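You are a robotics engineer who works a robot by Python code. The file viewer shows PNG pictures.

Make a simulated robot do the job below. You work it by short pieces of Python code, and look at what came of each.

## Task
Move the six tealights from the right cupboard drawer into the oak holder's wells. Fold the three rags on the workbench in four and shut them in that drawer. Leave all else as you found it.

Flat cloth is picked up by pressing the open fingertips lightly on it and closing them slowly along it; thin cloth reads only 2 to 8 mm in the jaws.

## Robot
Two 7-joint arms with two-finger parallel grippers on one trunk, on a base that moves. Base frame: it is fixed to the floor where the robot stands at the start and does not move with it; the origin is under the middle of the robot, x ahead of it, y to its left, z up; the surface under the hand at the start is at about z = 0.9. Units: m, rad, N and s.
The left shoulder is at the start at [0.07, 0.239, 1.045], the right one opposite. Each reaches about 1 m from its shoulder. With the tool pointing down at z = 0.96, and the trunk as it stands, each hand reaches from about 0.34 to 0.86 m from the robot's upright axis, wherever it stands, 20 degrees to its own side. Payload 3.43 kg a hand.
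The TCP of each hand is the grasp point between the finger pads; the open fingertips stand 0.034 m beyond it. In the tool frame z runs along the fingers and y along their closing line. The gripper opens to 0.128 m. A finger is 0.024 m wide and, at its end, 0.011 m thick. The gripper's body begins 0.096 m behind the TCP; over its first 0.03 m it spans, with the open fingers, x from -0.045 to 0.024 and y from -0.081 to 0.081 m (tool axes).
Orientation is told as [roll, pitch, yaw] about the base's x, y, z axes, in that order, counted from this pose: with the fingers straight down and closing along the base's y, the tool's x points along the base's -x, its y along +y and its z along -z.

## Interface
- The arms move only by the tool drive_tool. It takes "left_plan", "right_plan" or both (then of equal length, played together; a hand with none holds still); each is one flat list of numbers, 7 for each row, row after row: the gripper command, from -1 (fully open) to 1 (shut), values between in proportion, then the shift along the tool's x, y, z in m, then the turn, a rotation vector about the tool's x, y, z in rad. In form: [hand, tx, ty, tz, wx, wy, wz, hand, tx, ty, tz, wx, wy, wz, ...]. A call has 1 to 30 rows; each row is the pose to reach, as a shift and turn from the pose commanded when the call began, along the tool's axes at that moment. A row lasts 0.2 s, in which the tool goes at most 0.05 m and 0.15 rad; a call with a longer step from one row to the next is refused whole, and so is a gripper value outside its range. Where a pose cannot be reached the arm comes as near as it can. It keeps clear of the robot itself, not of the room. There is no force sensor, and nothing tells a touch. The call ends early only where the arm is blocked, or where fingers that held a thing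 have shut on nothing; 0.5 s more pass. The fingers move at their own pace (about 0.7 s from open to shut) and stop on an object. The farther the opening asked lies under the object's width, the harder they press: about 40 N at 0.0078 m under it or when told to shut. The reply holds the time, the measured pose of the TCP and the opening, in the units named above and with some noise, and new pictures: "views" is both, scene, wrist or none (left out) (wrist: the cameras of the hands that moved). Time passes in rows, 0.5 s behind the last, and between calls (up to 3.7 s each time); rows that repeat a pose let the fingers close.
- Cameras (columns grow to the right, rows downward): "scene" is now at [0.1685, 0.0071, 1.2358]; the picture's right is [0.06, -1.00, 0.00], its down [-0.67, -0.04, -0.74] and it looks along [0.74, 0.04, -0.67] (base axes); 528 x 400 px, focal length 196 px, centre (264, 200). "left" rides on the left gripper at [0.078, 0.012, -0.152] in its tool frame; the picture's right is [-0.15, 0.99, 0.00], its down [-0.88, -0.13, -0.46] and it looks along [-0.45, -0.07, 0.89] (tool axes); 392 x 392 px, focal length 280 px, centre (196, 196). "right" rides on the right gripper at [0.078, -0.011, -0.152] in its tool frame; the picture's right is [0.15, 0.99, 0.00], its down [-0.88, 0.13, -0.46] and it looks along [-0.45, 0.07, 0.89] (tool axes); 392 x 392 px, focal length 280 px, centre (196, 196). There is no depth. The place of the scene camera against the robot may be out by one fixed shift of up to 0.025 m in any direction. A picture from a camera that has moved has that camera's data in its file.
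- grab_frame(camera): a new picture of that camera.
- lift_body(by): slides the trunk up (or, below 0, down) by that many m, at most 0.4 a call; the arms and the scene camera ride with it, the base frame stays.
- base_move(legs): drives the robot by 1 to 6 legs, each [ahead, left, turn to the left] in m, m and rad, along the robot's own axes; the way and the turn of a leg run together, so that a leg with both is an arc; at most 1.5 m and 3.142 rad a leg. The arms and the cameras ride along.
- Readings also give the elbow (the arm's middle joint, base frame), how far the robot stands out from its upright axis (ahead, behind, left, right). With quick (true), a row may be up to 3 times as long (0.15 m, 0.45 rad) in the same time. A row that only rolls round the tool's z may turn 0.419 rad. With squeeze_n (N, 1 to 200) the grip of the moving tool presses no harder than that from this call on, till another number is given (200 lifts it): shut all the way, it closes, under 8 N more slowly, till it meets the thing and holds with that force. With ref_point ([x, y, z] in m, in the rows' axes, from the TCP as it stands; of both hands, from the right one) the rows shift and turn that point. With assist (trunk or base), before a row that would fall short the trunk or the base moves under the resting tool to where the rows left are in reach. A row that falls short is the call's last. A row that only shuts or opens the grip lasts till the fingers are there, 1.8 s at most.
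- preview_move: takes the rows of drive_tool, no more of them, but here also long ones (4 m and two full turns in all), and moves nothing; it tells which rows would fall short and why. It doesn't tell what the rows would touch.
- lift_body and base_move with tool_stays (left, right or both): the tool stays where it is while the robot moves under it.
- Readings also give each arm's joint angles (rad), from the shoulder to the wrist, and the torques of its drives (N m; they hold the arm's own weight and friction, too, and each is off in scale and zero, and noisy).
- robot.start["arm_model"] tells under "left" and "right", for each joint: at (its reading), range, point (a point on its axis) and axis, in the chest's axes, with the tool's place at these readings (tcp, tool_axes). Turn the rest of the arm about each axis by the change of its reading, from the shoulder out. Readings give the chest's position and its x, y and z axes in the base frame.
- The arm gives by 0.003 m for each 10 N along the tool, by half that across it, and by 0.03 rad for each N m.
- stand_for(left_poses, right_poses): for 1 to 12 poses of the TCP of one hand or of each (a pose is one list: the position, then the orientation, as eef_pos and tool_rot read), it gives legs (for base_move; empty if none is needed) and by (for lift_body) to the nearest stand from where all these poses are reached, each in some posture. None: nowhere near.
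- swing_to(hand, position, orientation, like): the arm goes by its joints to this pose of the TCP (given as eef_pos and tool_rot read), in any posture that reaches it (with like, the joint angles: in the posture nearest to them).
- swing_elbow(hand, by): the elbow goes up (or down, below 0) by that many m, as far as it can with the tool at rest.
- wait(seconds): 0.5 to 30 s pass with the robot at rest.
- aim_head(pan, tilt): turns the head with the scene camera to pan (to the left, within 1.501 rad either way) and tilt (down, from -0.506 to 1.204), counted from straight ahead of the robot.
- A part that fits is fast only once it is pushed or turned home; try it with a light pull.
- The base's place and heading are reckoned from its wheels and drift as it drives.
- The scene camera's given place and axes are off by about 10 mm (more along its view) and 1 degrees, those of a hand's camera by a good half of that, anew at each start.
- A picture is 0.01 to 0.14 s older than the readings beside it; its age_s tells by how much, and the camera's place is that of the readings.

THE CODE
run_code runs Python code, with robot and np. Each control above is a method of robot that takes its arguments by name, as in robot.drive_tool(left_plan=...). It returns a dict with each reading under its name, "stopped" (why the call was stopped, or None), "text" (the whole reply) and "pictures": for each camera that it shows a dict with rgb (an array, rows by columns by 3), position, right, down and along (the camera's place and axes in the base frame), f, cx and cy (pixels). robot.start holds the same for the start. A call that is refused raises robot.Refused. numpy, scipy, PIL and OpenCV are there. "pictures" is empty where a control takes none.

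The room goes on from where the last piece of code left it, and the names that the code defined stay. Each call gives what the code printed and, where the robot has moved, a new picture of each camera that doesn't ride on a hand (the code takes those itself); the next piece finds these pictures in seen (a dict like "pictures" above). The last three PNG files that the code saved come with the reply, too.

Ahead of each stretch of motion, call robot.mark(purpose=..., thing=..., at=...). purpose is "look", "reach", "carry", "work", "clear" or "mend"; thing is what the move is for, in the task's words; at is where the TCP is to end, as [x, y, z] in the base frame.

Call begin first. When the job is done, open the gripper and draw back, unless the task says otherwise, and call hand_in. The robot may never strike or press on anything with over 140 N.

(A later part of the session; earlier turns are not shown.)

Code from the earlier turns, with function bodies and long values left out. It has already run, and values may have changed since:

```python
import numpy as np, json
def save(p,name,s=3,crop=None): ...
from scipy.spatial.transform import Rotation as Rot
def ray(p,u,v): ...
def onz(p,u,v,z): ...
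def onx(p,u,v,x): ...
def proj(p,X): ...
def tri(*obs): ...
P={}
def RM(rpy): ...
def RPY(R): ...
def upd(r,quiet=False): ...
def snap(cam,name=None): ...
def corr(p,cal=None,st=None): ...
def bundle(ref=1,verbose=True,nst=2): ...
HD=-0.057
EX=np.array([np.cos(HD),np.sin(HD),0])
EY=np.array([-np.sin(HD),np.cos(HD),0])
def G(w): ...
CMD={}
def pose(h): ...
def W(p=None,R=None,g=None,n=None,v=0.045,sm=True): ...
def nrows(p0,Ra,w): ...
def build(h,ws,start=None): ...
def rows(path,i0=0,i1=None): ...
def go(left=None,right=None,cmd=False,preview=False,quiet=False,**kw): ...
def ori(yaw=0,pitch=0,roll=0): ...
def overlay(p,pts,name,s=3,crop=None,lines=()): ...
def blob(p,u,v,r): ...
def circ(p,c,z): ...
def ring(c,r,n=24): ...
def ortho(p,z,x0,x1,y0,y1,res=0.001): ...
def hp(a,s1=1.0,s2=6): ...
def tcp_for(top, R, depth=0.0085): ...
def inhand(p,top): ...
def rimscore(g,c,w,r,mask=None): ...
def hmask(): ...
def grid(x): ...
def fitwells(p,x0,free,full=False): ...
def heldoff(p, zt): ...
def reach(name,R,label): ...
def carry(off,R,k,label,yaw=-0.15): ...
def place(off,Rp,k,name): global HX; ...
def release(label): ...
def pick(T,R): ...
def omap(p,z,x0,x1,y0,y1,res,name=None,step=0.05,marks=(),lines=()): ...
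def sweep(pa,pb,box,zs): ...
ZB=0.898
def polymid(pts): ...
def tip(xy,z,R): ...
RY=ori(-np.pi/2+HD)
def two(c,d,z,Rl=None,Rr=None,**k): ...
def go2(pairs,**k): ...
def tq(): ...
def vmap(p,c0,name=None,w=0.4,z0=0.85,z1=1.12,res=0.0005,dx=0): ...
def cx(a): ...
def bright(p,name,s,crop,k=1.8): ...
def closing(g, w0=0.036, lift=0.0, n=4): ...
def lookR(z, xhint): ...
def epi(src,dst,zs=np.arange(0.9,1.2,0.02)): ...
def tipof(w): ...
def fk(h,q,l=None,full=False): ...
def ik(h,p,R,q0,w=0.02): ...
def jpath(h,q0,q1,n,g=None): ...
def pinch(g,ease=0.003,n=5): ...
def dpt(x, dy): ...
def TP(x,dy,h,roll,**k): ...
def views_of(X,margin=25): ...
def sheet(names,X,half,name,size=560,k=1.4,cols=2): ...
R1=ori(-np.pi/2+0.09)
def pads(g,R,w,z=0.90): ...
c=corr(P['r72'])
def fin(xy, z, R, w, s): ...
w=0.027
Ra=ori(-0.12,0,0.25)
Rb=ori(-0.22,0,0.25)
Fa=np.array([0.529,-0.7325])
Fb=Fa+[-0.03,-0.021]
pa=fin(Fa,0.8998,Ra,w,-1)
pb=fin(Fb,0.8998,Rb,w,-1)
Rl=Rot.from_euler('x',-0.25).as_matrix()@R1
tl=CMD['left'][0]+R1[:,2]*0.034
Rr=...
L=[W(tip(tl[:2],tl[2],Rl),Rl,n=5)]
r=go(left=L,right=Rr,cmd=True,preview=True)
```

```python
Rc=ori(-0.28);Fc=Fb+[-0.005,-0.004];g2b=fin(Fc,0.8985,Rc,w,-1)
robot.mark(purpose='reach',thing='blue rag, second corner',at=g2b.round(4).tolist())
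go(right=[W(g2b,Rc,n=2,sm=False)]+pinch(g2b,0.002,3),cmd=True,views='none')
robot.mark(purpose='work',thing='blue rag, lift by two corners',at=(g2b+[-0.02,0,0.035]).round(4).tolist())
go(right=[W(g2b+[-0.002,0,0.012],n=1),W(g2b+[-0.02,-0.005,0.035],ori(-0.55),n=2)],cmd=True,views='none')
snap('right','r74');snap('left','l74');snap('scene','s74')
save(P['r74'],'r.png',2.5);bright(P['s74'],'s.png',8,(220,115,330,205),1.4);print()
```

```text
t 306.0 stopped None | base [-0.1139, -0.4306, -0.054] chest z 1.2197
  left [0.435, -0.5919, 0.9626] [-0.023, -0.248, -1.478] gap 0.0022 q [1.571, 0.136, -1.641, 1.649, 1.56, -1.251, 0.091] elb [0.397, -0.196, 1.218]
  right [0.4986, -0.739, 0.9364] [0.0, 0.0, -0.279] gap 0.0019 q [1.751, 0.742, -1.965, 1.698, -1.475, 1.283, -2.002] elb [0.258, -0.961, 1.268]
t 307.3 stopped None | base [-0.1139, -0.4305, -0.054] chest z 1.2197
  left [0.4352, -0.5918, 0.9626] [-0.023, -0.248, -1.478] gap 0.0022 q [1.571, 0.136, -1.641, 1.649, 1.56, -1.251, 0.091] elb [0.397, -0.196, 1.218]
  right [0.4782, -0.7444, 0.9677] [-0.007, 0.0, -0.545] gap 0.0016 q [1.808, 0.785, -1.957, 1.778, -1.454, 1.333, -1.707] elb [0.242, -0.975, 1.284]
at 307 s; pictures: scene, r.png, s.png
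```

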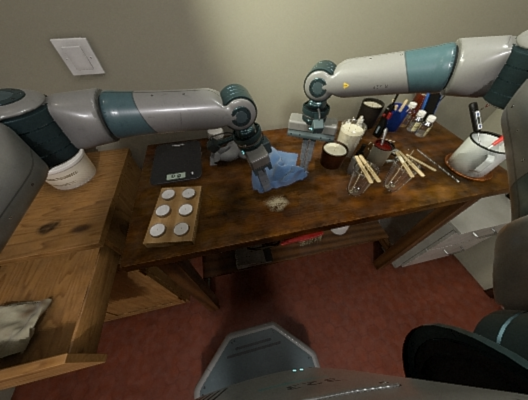

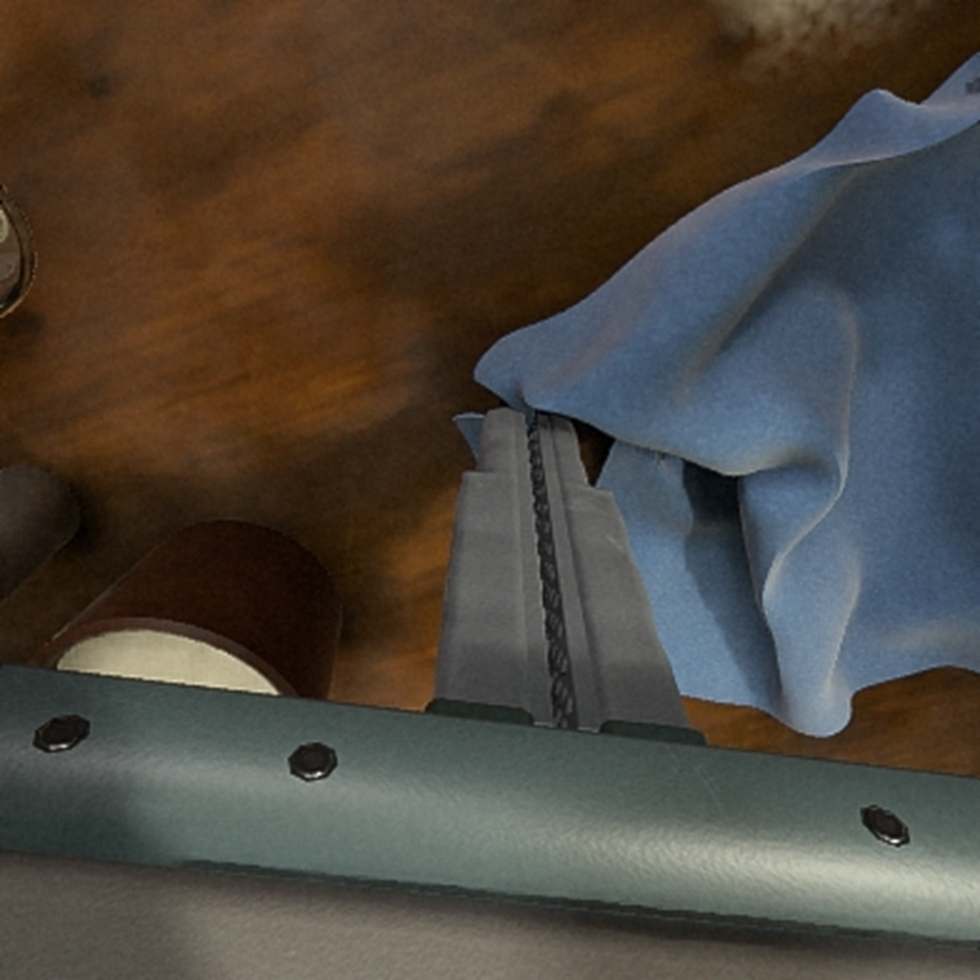

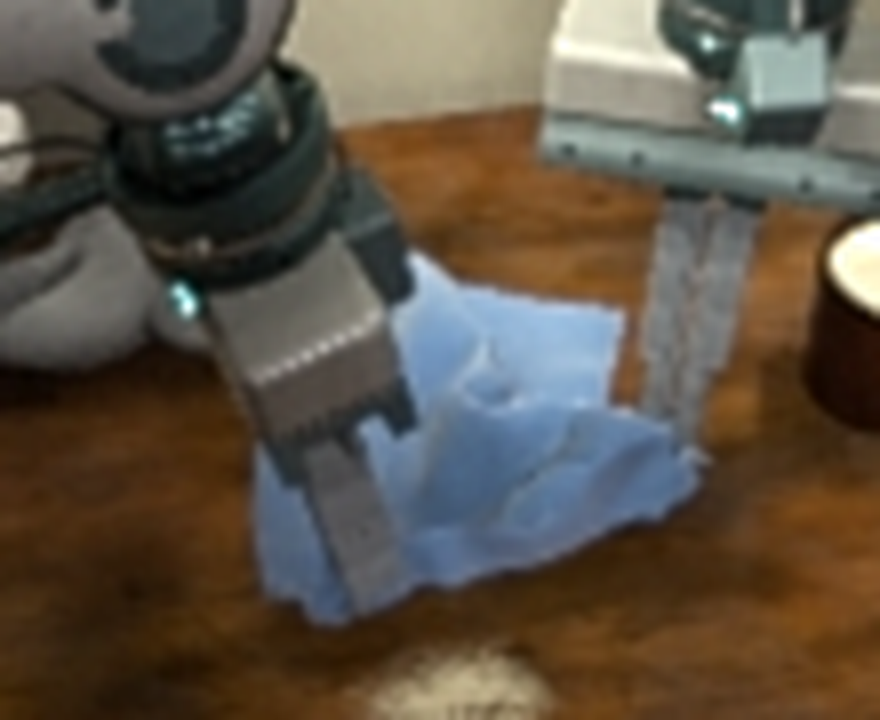

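```python
def lean(a,R=None): return Rot.from_rotvec(EX*a).as_matrix()@(RY if R is None else R)
RL,RR=lean(-0.22),lean(0.2)
def twot(c,d,h,Rl=None,Rr=None,**k):
    Rl=RL if Rl is None else Rl;Rr=RR if Rr is None else Rr
    c=np.array([c[0],c[1],0.]);return W(tip((c+EY*d/2)[:2],ZB+h,Rl),Rl,**k),W(tip((c-EY*d/2)[:2],ZB+h,Rr),Rr,**k)
c0=np.array([0.385,-0.61,0])
prs=[twot((0.45,-0.665),0.16,0.10,RL,lean(0.12,ori(-1.15)),n=5),twot((0.41,-0.625),0.165,0.21,n=4),twot(cx(0),0.167,0.255,n=2)]
r=go2(prs,cmd=True,preview=True)
if 'every row' in r['text']:
    robot.mark(purpose='work',thing='blue rag, lift by two corners',at=prs[-1][0]['p'].round(4).tolist())
    go2(prs,cmd=True,views='none')
    snap('right','r75');snap('left','l75');snap('scene','s75')
    save(P['r75'],'r.png',2);save(P['l75'],'l.png',2);vmap(P['s75'],c0,'s.png',w=0.4,z0=0.85,z1=1.22);print()
```

```text
rows 11 every row is in reach
t 310.6 stopped None | base [-0.1139, -0.4305, -0.054] chest z 1.2186
  left [0.3895, -0.5204, 1.1853] [-0.005, -0.218, -1.625] gap 0.0022 q [1.89, 0.272, -1.428, 1.775, 1.927, -1.506, -0.017] elb [0.37, -0.136, 1.356]
  right [0.3784, -0.6999, 1.1867] [-0.004, 0.199, -1.621] gap 0.0016 q [2.204, 0.906, -1.841, 1.979, -1.025, 1.47, -0.545] elb [0.16, -1.006, 1.383]
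at 311 s; pictures: scene, r.png, l.png, s.png
```

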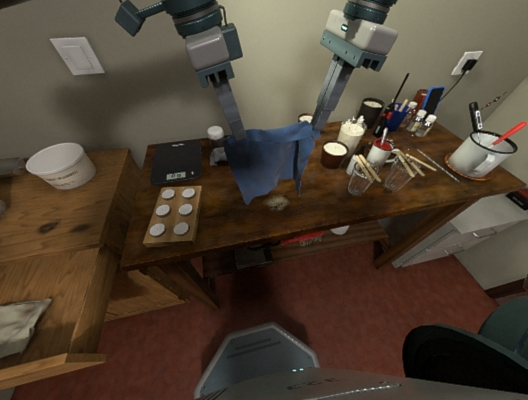

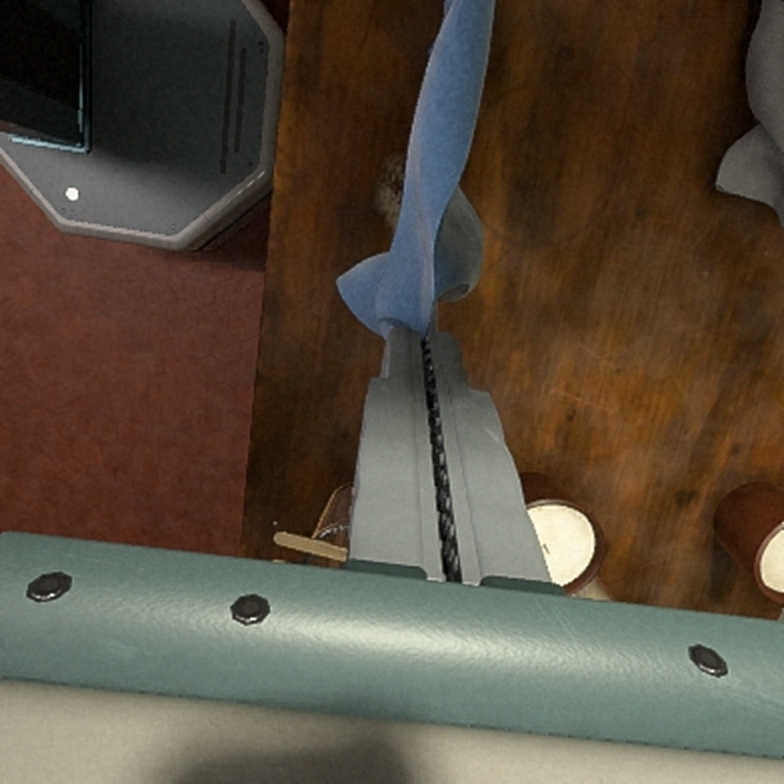

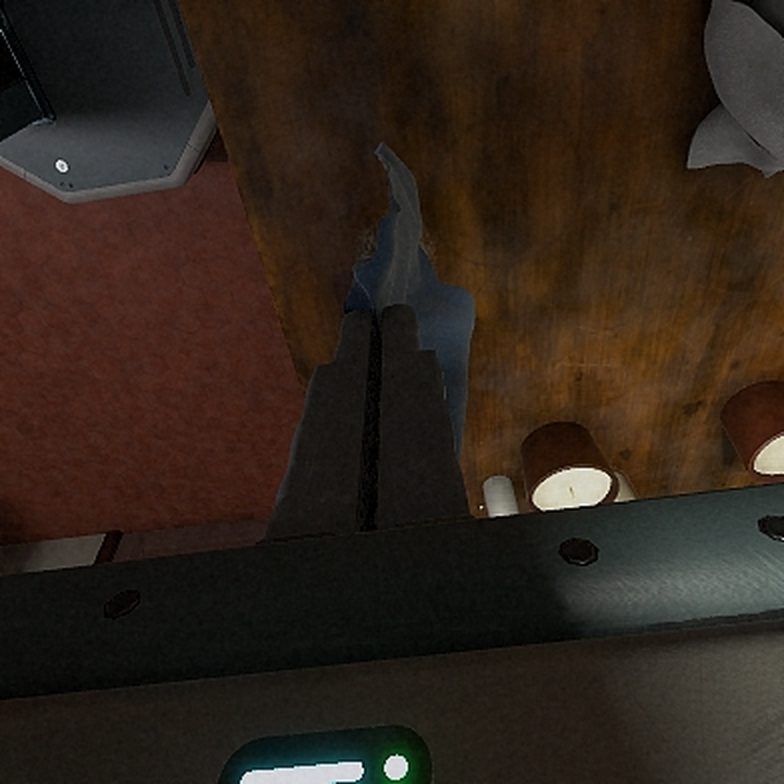

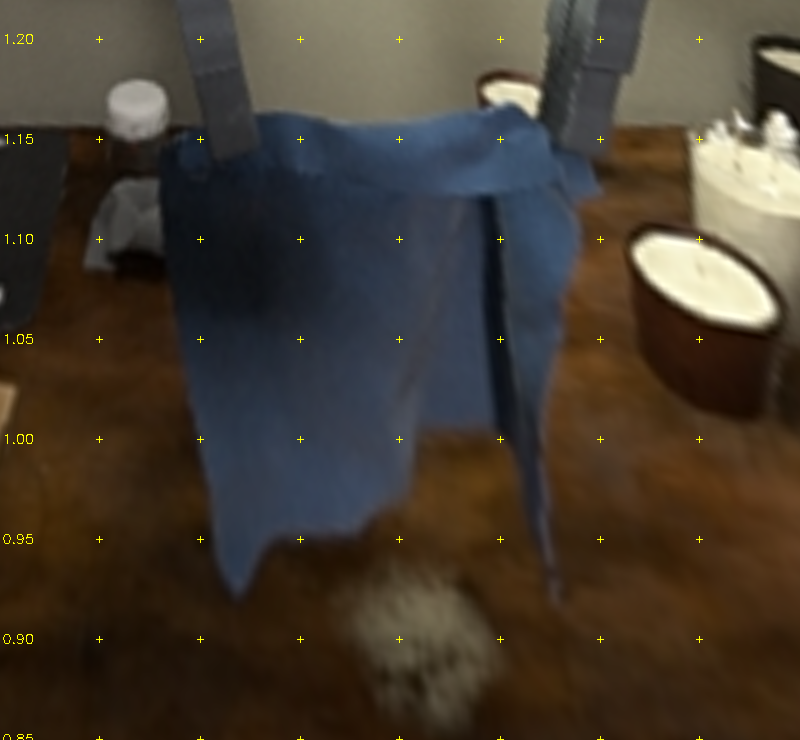

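```python
RR=lean(0.2,ori(-np.pi/2+HD+0.6))
go2([twot(cx(-0.01),0.174,0.25,n=4)],cmd=True,views='none')
snap('right','r76');snap('left','l76');snap('scene','s76')
save(P['r76'],'r.png',2);save(P['l76'],'l.png',2);vmap(P['s76'],c0,'s.png',w=0.4,z0=0.85,z1=1.22,dx=-0.01);print()
```

```text
t 315.6 stopped None | base [-0.1139, -0.4306, -0.054] chest z 1.2194
  left [0.379, -0.517, 1.1812] [-0.005, -0.222, -1.625] gap 0.0022 q [1.887, 0.284, -1.426, 1.82, 1.923, -1.492, 0.012] elb [0.37, -0.131, 1.354]
  right [0.3691, -0.7017, 1.1819] [0.115, 0.161, -1.012] gap 0.0016 q [2.14, 0.935, -1.752, 2.019, -1.061, 1.503, -1.098] elb [0.161, -1.014, 1.366]
at 316 s; pictures: scene, r.png, l.png, s.png
```

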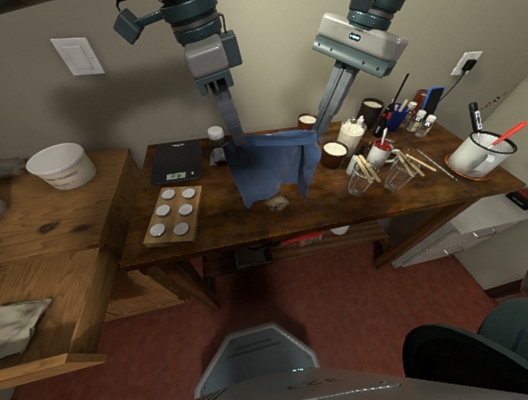

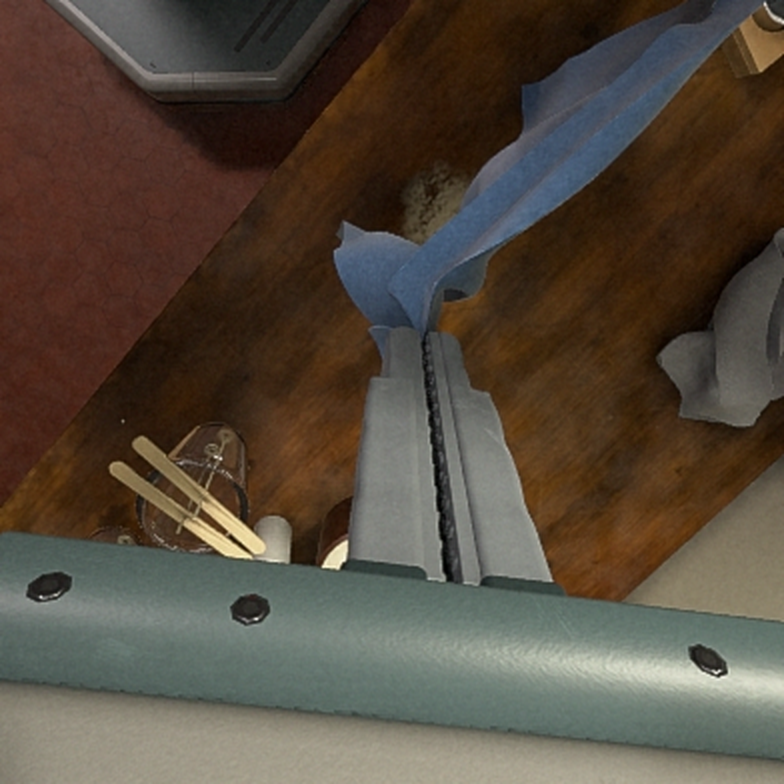

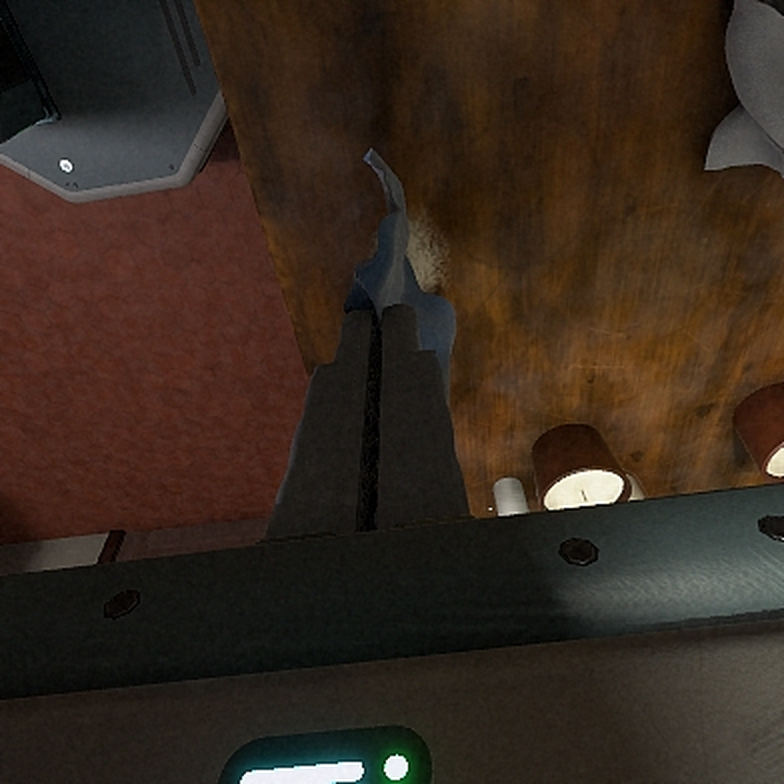

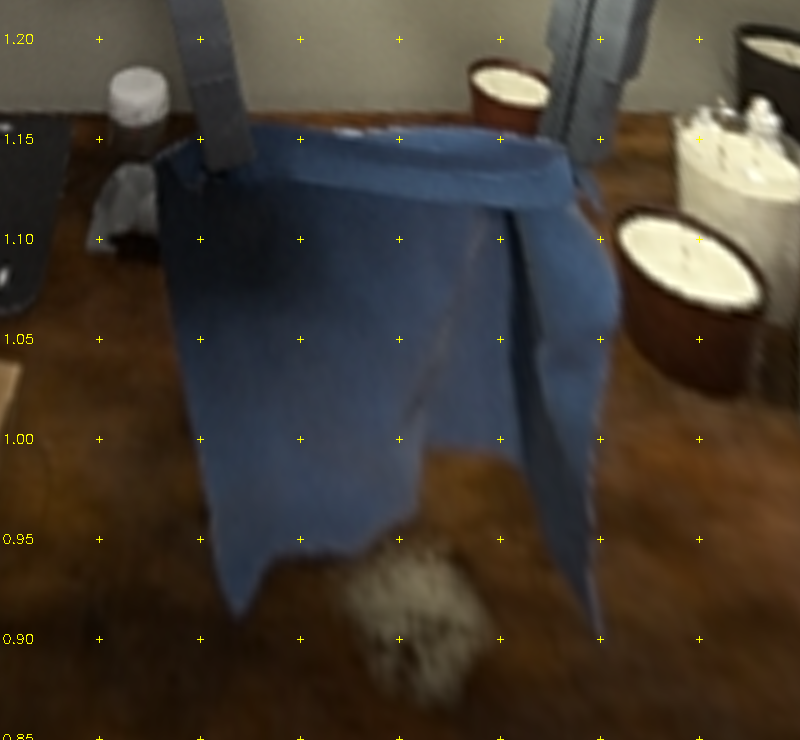

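```python
c0=np.array([0.375,-0.605,0])
prs=[twot(cx(0.012),0.175,0.215,n=2),twot(cx(0.06),0.176,0.175,n=2),twot(cx(0.125),0.176,0.125,n=3),twot(cx(0.165),0.176,0.10,n=3)]
robot.mark(purpose='work',thing='blue rag, first fold',at=prs[-1][0]['p'].round(4).tolist())
go2(prs,cmd=True,views='none')
snap('right','r77');snap('left','l77');snap('scene','s77')
save(P['r77'],'r.png',2);save(P['l77'],'l.png',2);omap(P['s77'],0.90,0.30,0.65,-0.80,-0.40,0.0005,'s.png');print()
```

```text
t 318.7 stopped None | base [-0.1138, -0.4305, -0.054] chest z 1.2192
  left [0.5435, -0.521, 1.0307] [-0.002, -0.218, -1.63] gap 0.0022 q [1.641, 0.213, -1.559, 1.377, 1.716, -1.407, -0.414] elb [0.395, -0.163, 1.25]
  right [0.534, -0.7066, 1.0313] [0.115, 0.162, -1.011] gap 0.0019 q [1.826, 0.73, -1.852, 1.571, -1.244, 1.318, -1.398] elb [0.257, -0.956, 1.297]
at 319 s; pictures: scene, r.png, l.png, s.png
```

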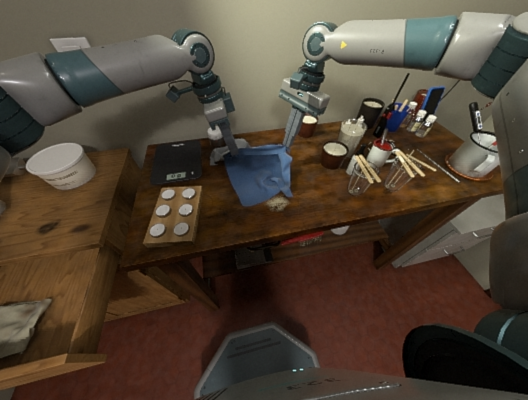

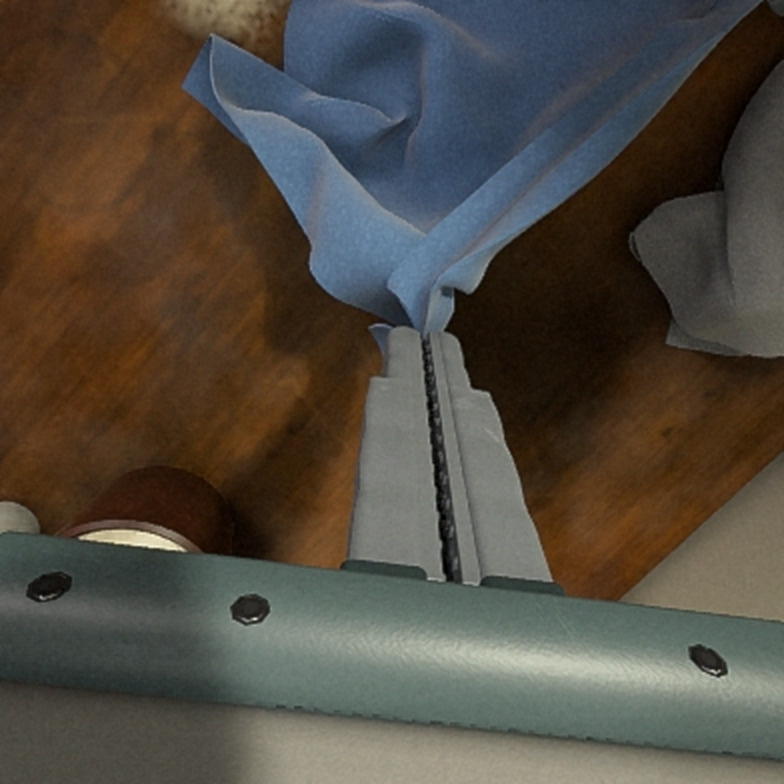

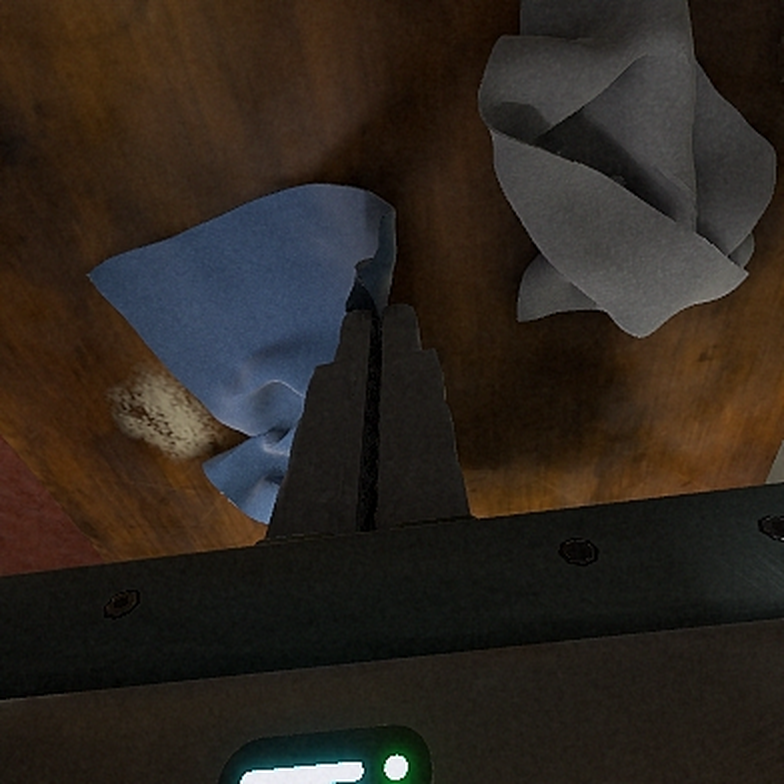

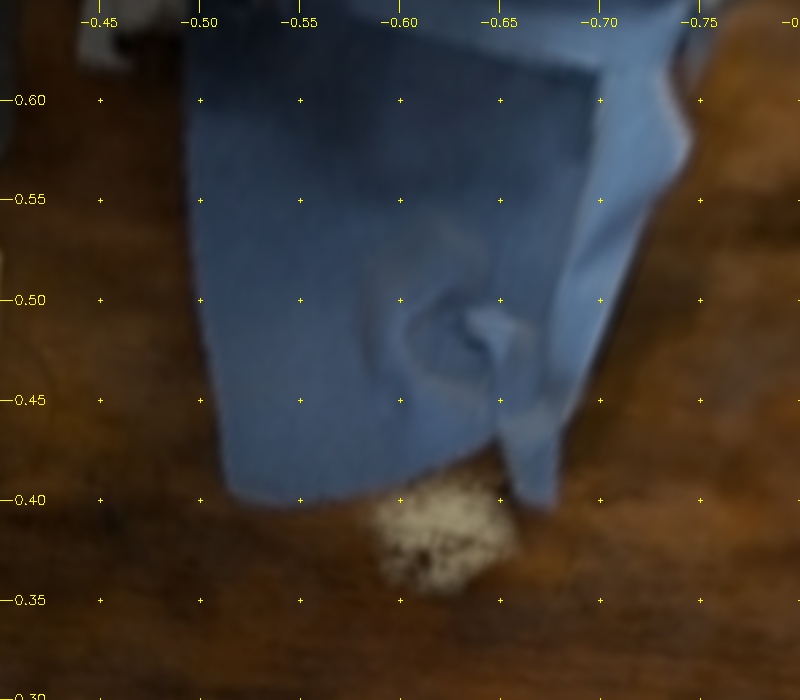

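```python
RR=lean(0.25,ori(-np.pi/2+HD+1.1))
e=cx(0.18)+EY[:2]*0.05
prs=[twot(cx(0.172)+EY[:2]*0.015,0.176,0.085,n=2),twot(e,0.176,0.075,n=3)]
go2(prs,cmd=True,views='none')
snap('right','r78');snap('left','l78');snap('scene','s78')
save(P['r78'],'r.png',2);save(P['l78'],'l.png',2);omap(P['s78'],0.90,0.30,0.65,-0.80,-0.40,0.0005,'s.png');print()
```

```text
t 321.0 stopped None | base [-0.1139, -0.4306, -0.054] chest z 1.2243
  left [0.5607, -0.4721, 1.006] [0.0, -0.222, -1.63] gap 0.0022 q [1.595, 0.302, -1.571, 1.396, 1.691, -1.384, -0.489] elb [0.391, -0.1249, 1.235]
  right [0.5505, -0.6594, 1.006] [0.23, 0.117, -0.511] gap 0.0016 q [1.714, 0.66, -1.77, 1.52, -1.278, 1.276, -1.864] elb [0.282, -0.933, 1.269]
at 321 s; pictures: scene, r.png, l.png, s.png
```

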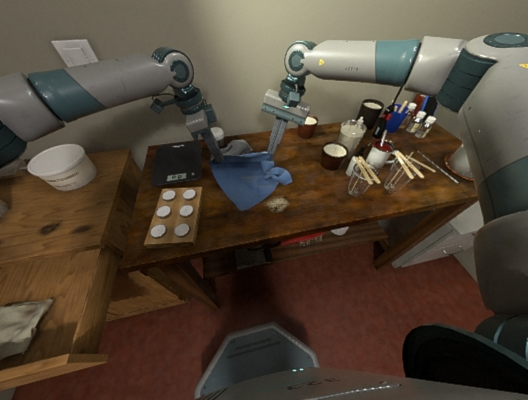

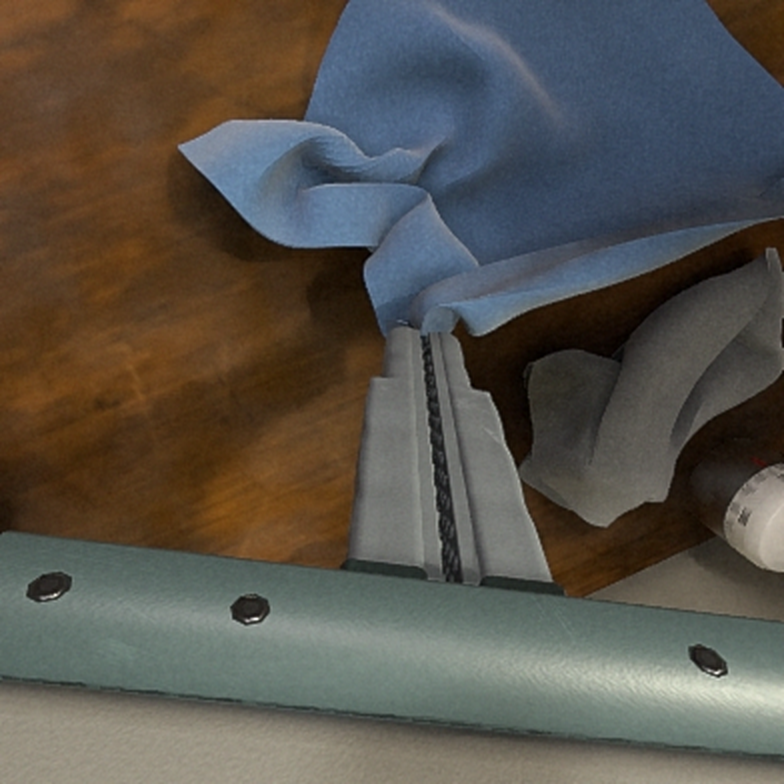

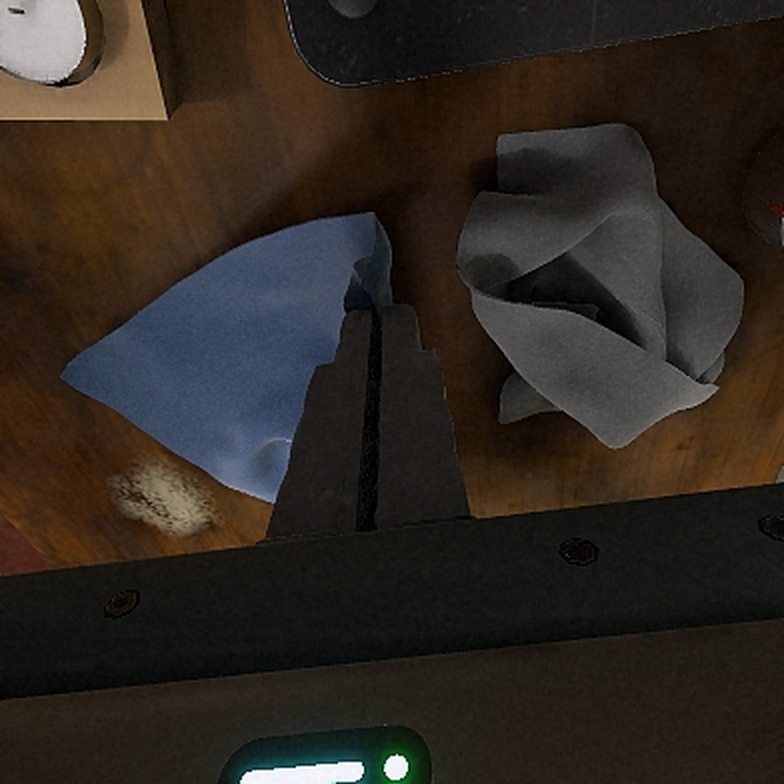

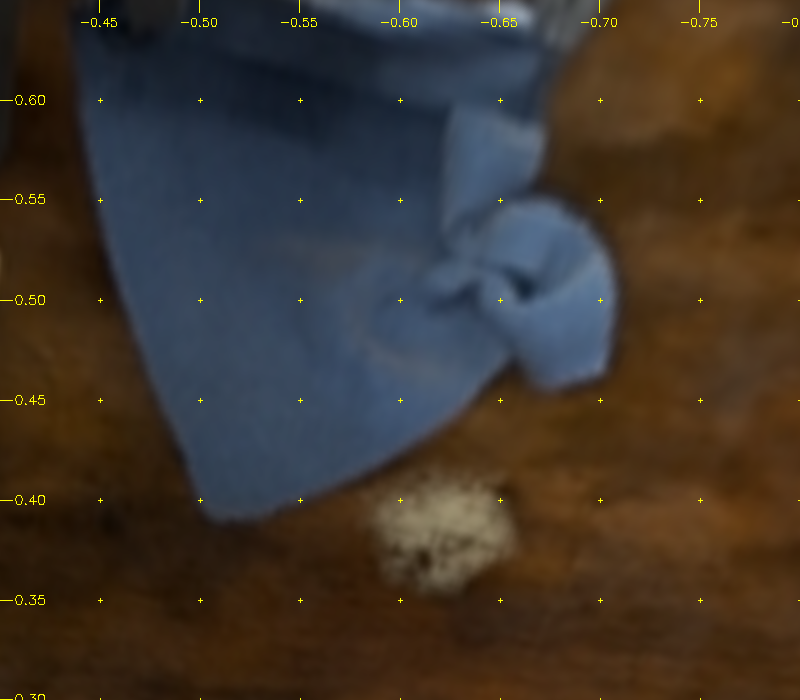

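```python
c0=np.array([0.35,-0.605,0])
prs=[twot((0.51,-0.575),0.176,0.16,n=3),twot((0.42,-0.595),0.176,0.24,n=3),twot(cx(0),0.177,0.255,n=3)]
r=go2(prs,cmd=True,preview=True)
if 'every row' in r['text']:
    robot.mark(purpose='mend',thing='blue rag, hang it out again',at=prs[-1][0]['p'].round(4).tolist())
    go2(prs,cmd=True,views='none')
    snap('right','r79');snap('left','l79');snap('scene','s79')
    save(P['r79'],'r.png',2);save(P['l79'],'l.png',2);vmap(P['s79'],c0,'s.png',w=0.4,z0=0.85,z1=1.22);print()
```

```text
rows 9 every row is in reach
t 323.7 stopped None | base [-0.1139, -0.4306, -0.054] chest z 1.2241
  left [0.3541, -0.5114, 1.1858] [0.002, -0.222, -1.63] gap 0.0022 q [1.894, 0.3, -1.41, 1.904, 1.925, -1.482, 0.08] elb [0.368, -0.124, 1.362]
  right [0.3444, -0.6997, 1.1853] [0.23, 0.117, -0.513] gap 0.0016 q [2.082, 1.0, -1.653, 2.091, -1.047, 1.501, -1.552] elb [0.148, -1.031, 1.349]
at 324 s; pictures: scene, r.png, l.png, s.png
```

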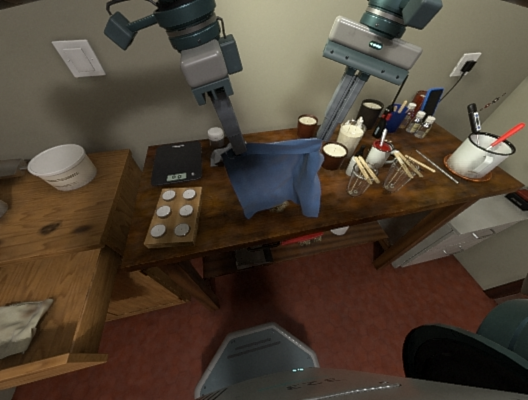

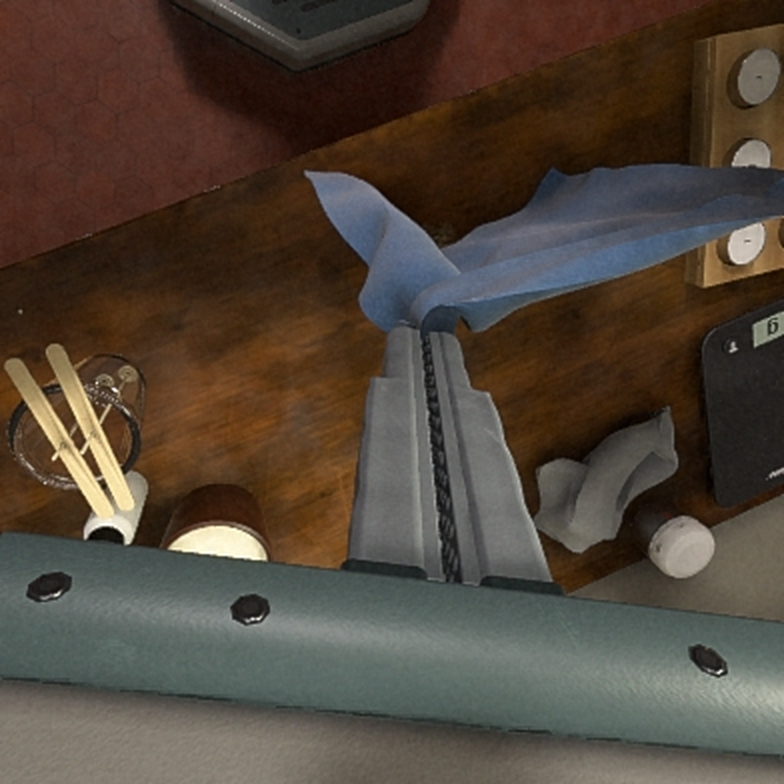

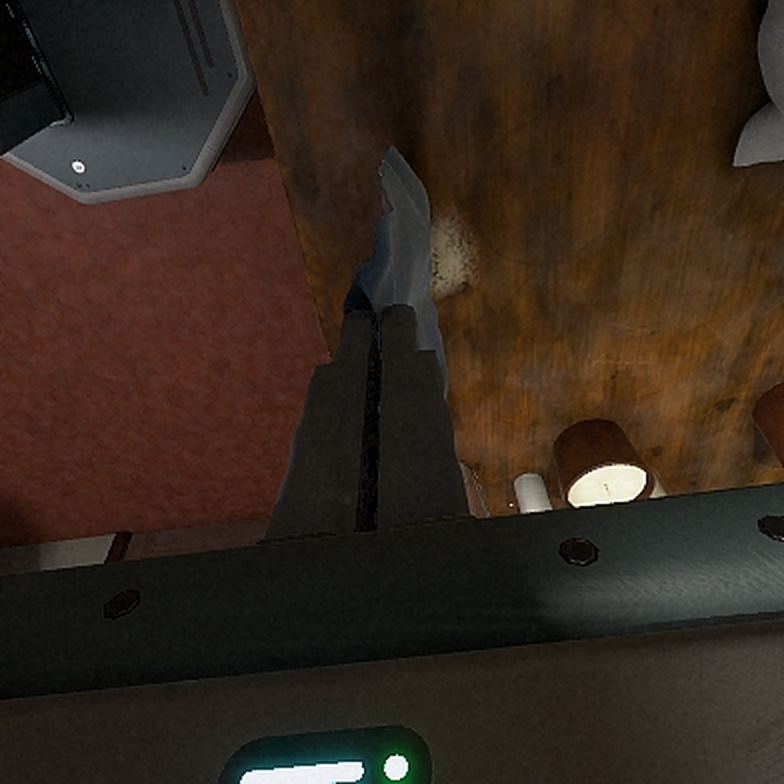

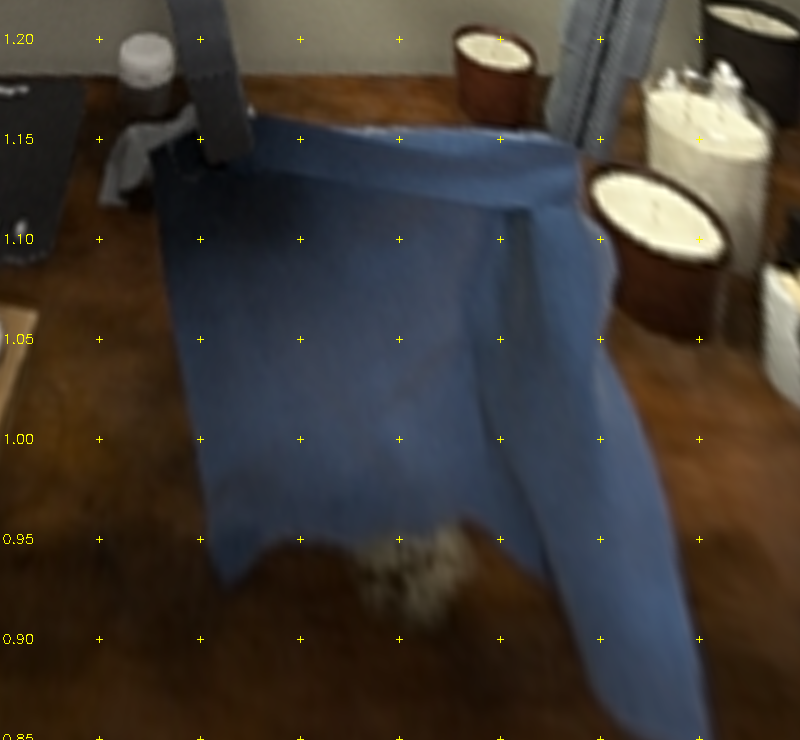

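```python
c0=np.array([0.335,-0.625,0])
RRa=lean(0.2,ori(-np.pi/2+HD+0.7));RRb=lean(0.1,ori(-np.pi/2+HD+0.35));RLb=lean(-0.12)
def cy(a,b): return (c0+EX*a+EY*b)[:2]
prs=[twot(cy(0.005,0),0.177,0.222,RL,RRa,n=3),twot(cy(0.055,0.008),0.177,0.178,RL,RRa,n=2),twot(cy(0.12,0.018),0.177,0.125,RL,RRa,n=3),twot(cy(0.175,0.022),0.177,0.07,RLb,RRb,n=3),twot(cy(0.212,0.022),0.177,0.025,RLb,RRb,n=2),twot(cy(0.225,0.022),0.177,0.010,RLb,RRb,n=1,sm=False)]
r=go2(prs,cmd=True,preview=True)
if 'every row' in r['text']:
    robot.mark(purpose='work',thing='blue rag, lay it out flat',at=prs[-1][0]['p'].round(4).tolist())
    go2(prs,cmd=True,views='none')
    snap('right','r80');snap('left','l80');snap('scene','s80')
    save(P['r80'],'r.png',2);save(P['l80'],'l.png',2);omap(P['s80'],0.90,0.27,0.65,-0.80,-0.40,0.0005,'s.png');print()
```

```text
rows 14 every row is in reach
t 331.1 stopped None | base [-0.1138, -0.4305, -0.054] chest z 1.2254
  left [0.5661, -0.5226, 0.9432] [-0.002, -0.113, -1.632] gap 0.0022 q [1.552, 0.124, -1.667, 1.223, 1.637, -1.368, -0.483] elb [0.397, -0.201, 1.214]
  right [0.5549, -0.7068, 0.9418] [0.035, 0.091, -1.267] gap 0.0016 q [1.695, 0.644, -1.904, 1.485, -1.381, 1.25, -1.14] elb [0.286, -0.9281, 1.26]
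at 331 s; pictures: scene, r.png, l.png, s.png
```

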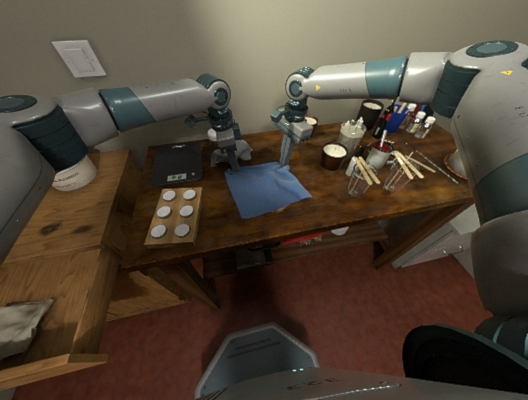

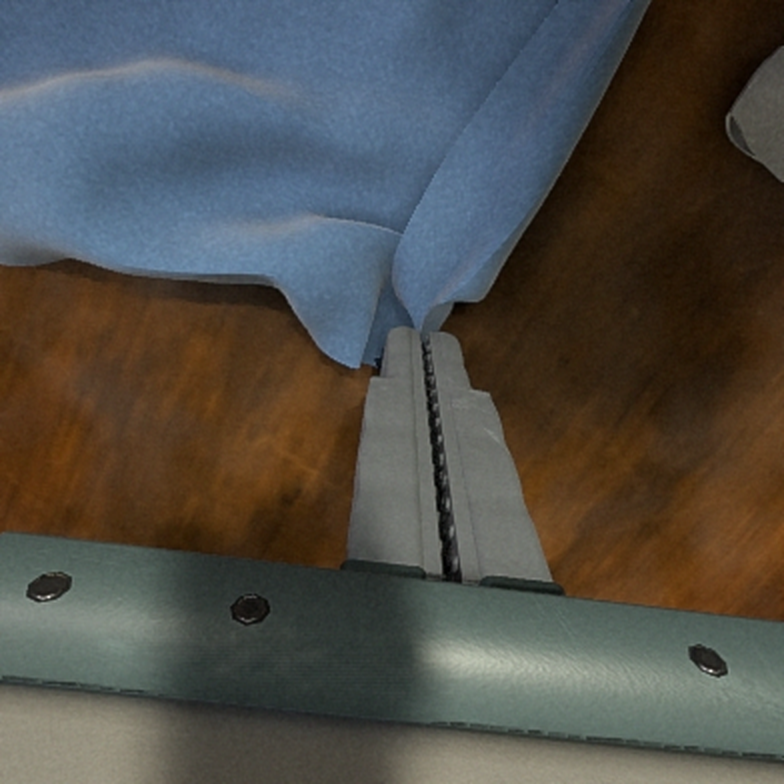

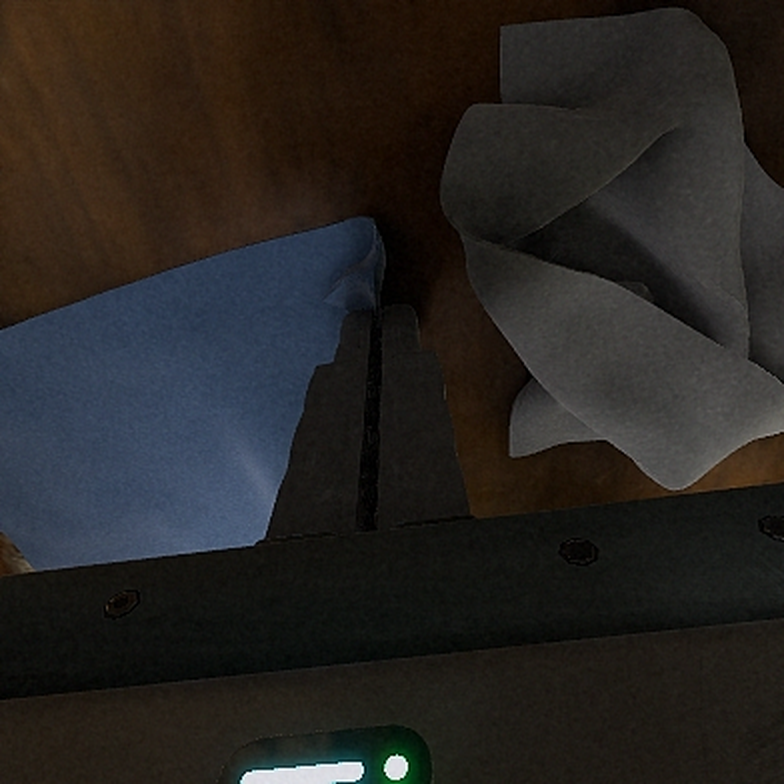

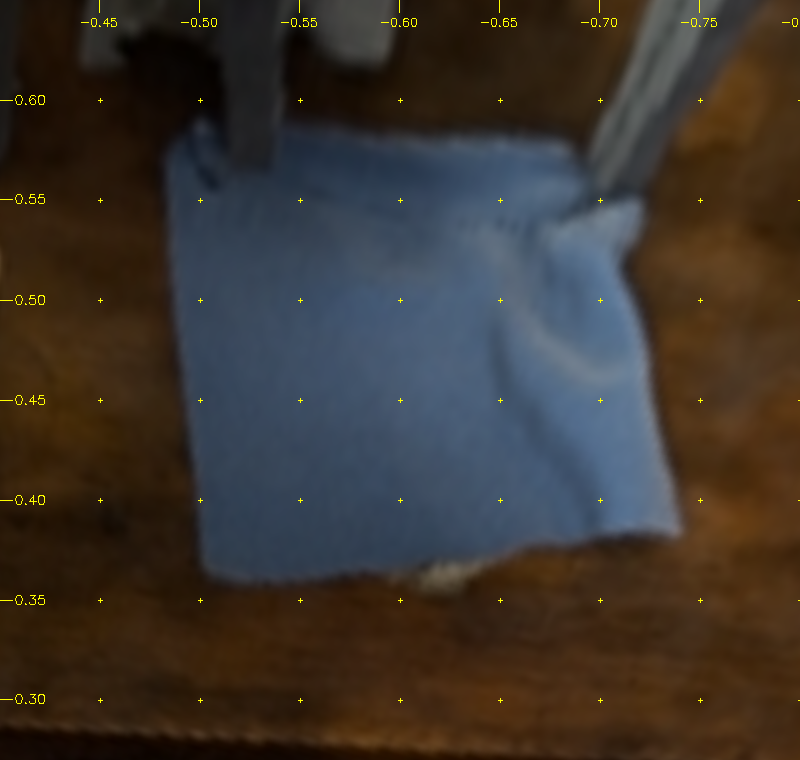

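```python
c=corr(P['s80']);K4b=np.array([0.362,-0.503]);K3b=np.array([0.383,-0.740])
u_=np.array([np.cos(0.087),np.sin(0.087)]);v_=np.array([-u_[1],u_[0]])
Rl_=lean(-0.10,ori(-np.pi/2+0.087));Rr_=lean(0.08,ori(-np.pi/2+0.087+0.2))
def pr(sl,sr,h,**k):
    return W(tip(K4b+u_*sl-v_*0.0405,ZB+h,Rl_),Rl_,**k),W(tip(K3b+u_*sr+v_*0.021,ZB+h,Rr_),Rr_,**k)
prs=[pr(0.185,0.168,0.045,n=2),pr(0.145,0.14,0.07,n=2),pr(0.10,0.10,0.072,n=2),pr(0.06,0.062,0.046,n=2),pr(0.042,0.044,0.016,n=2,sm=False)]
robot.mark(purpose='work',thing='blue rag, first fold',at=prs[-1][0]['p'].round(4).tolist())
go2(prs,cmd=True,views='none')
snap('right','r81');snap('left','l81');snap('scene','s81')
save(P['r81'],'r.png',2);save(P['l81'],'l.png',2);omap(P['s81'],0.90,0.27,0.65,-0.80,-0.40,0.0005,'s.png');print()
```

```text
t 334.6 stopped None | base [-0.1139, -0.4305, -0.054] chest z 1.2244
  left [0.4073, -0.5368, 0.9476] [-0.017, -0.089, -1.487] gap 0.0022 q [1.585, 0.178, -1.695, 1.766, 1.559, -1.356, 0.157] elb [0.397, -0.178, 1.227]
  right [0.425, -0.7184, 0.9477] [0.023, 0.075, -1.281] gap 0.0016 q [1.782, 0.852, -1.972, 1.965, -1.494, 1.229, -0.848] elb [0.223, -0.995, 1.276]
at 335 s; pictures: scene, r.png, l.png, s.png
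```

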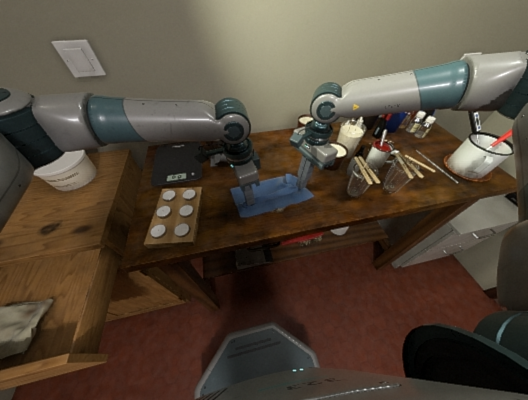

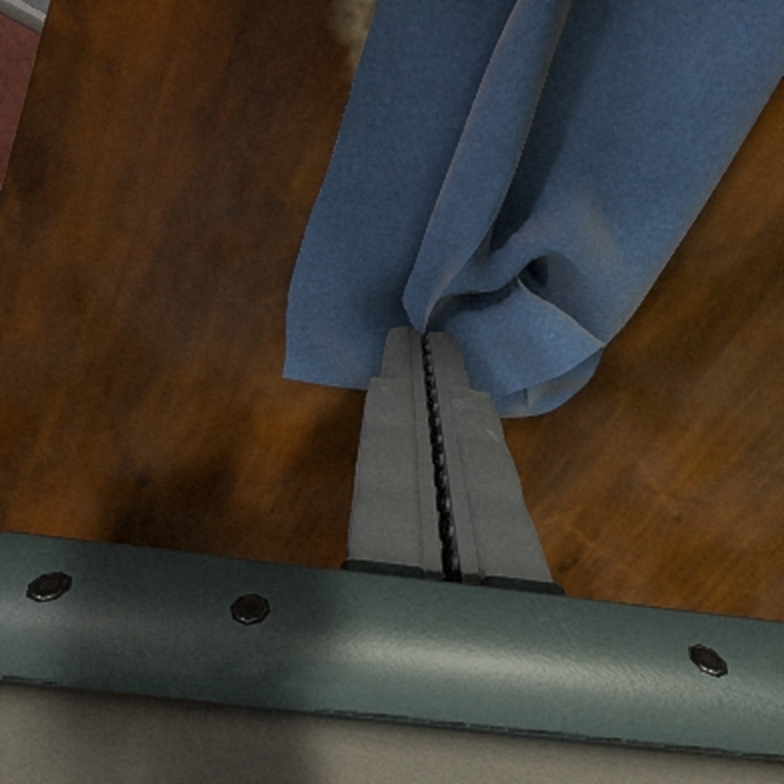

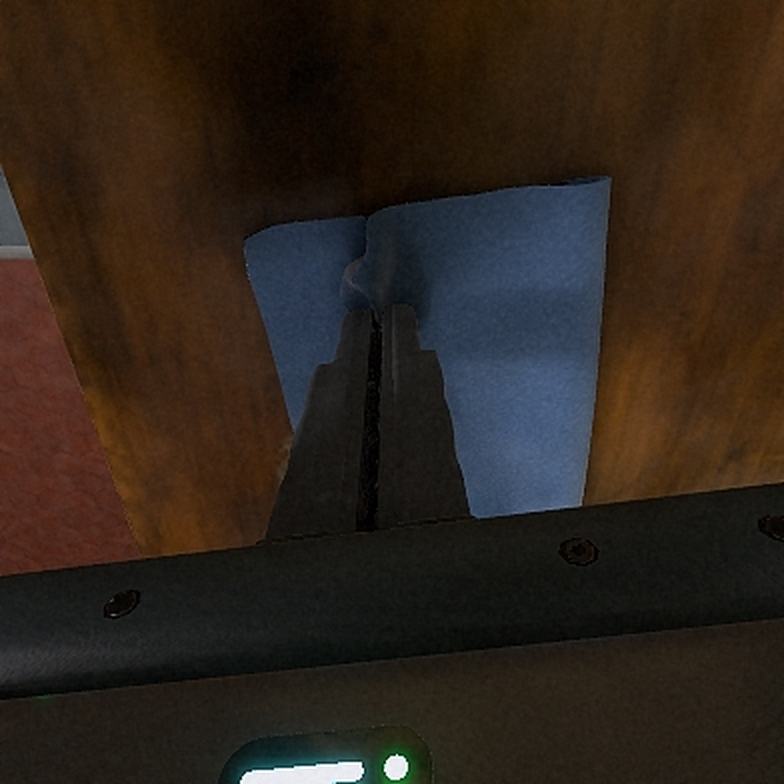

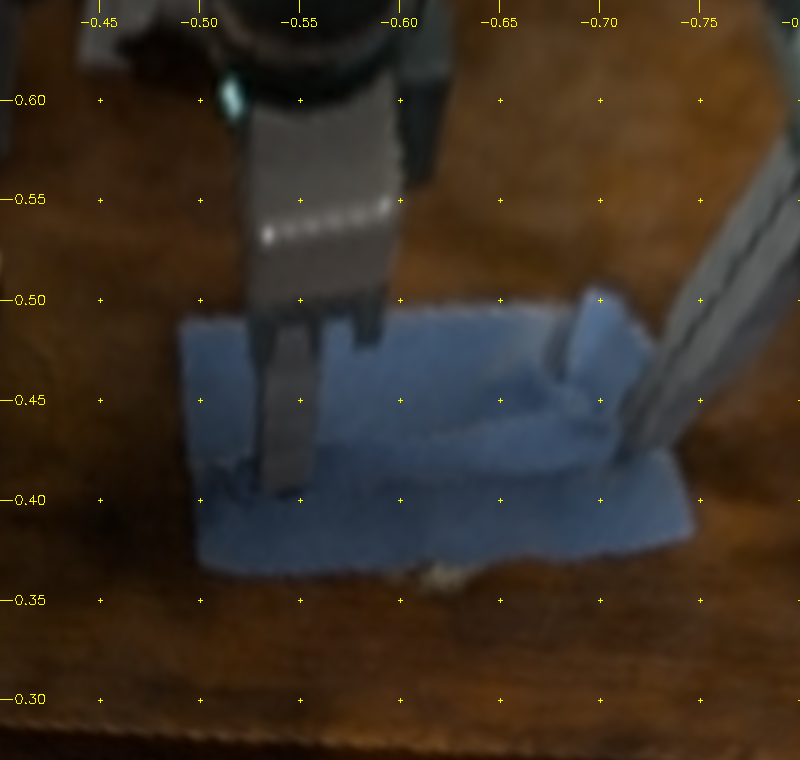

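```python
Rl2=lean(-0.04,ori(-np.pi/2+0.087));Rr2=lean(0.03,ori(-np.pi/2+0.087-0.1))
def pr2(sl,sr,h,g=None,**k):
    return W(tip(K4b+u_*sl-v_*0.0405,ZB+h,Rl2),Rl2,g=g,**k),W(tip(K3b+u_*sr+v_*0.020,ZB+h,Rr2),Rr2,g=g,**k)
prs=[pr2(0.034,0.026,0.016,n=3,sm=False),pr2(0.040,0.032,0.003,n=2,sm=False)]
go2(prs,cmd=True,views='none',quiet=True)
snap('right','r82');snap('left','l82')
prs=[pr2(0.040-0.018,0.032-0.018,0.003,g=G(0.038),n=5,sm=False),pr2(0.02,0.012,0.03,n=2),pr2(0.03,0.03,0.075,n=2)]
robot.mark(purpose='clear',thing='blue rag',at=prs[-1][0]['p'].round(4).tolist())
go2(prs,cmd=True,views='none')
snap('right','r83');snap('left','l83');snap('scene','s83')
save(P['r83'],'r.png',2);save(P['l83'],'l.png',2);omap(P['s83'],0.90,0.27,0.65,-0.80,-0.40,0.0005,'s.png');print()
```

```text
t 338.4 stopped None | base [-0.1139, -0.4305, -0.054] chest z 1.224
  left [0.3946, -0.539, 1.0066] [-0.007, -0.031, -1.482] gap 0.0384 q [1.682, 0.143, -1.648, 1.775, 1.663, -1.456, 0.197] elb [0.395, -0.192, 1.269]
  right [0.4104, -0.7186, 1.0066] [0.002, 0.03, -1.583] gap 0.0381 q [1.901, 0.855, -1.957, 2.023, -1.422, 1.332, -0.506] elb [0.214, -0.995, 1.311]
at 338 s; pictures: scene, r.png, l.png, s.png
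```

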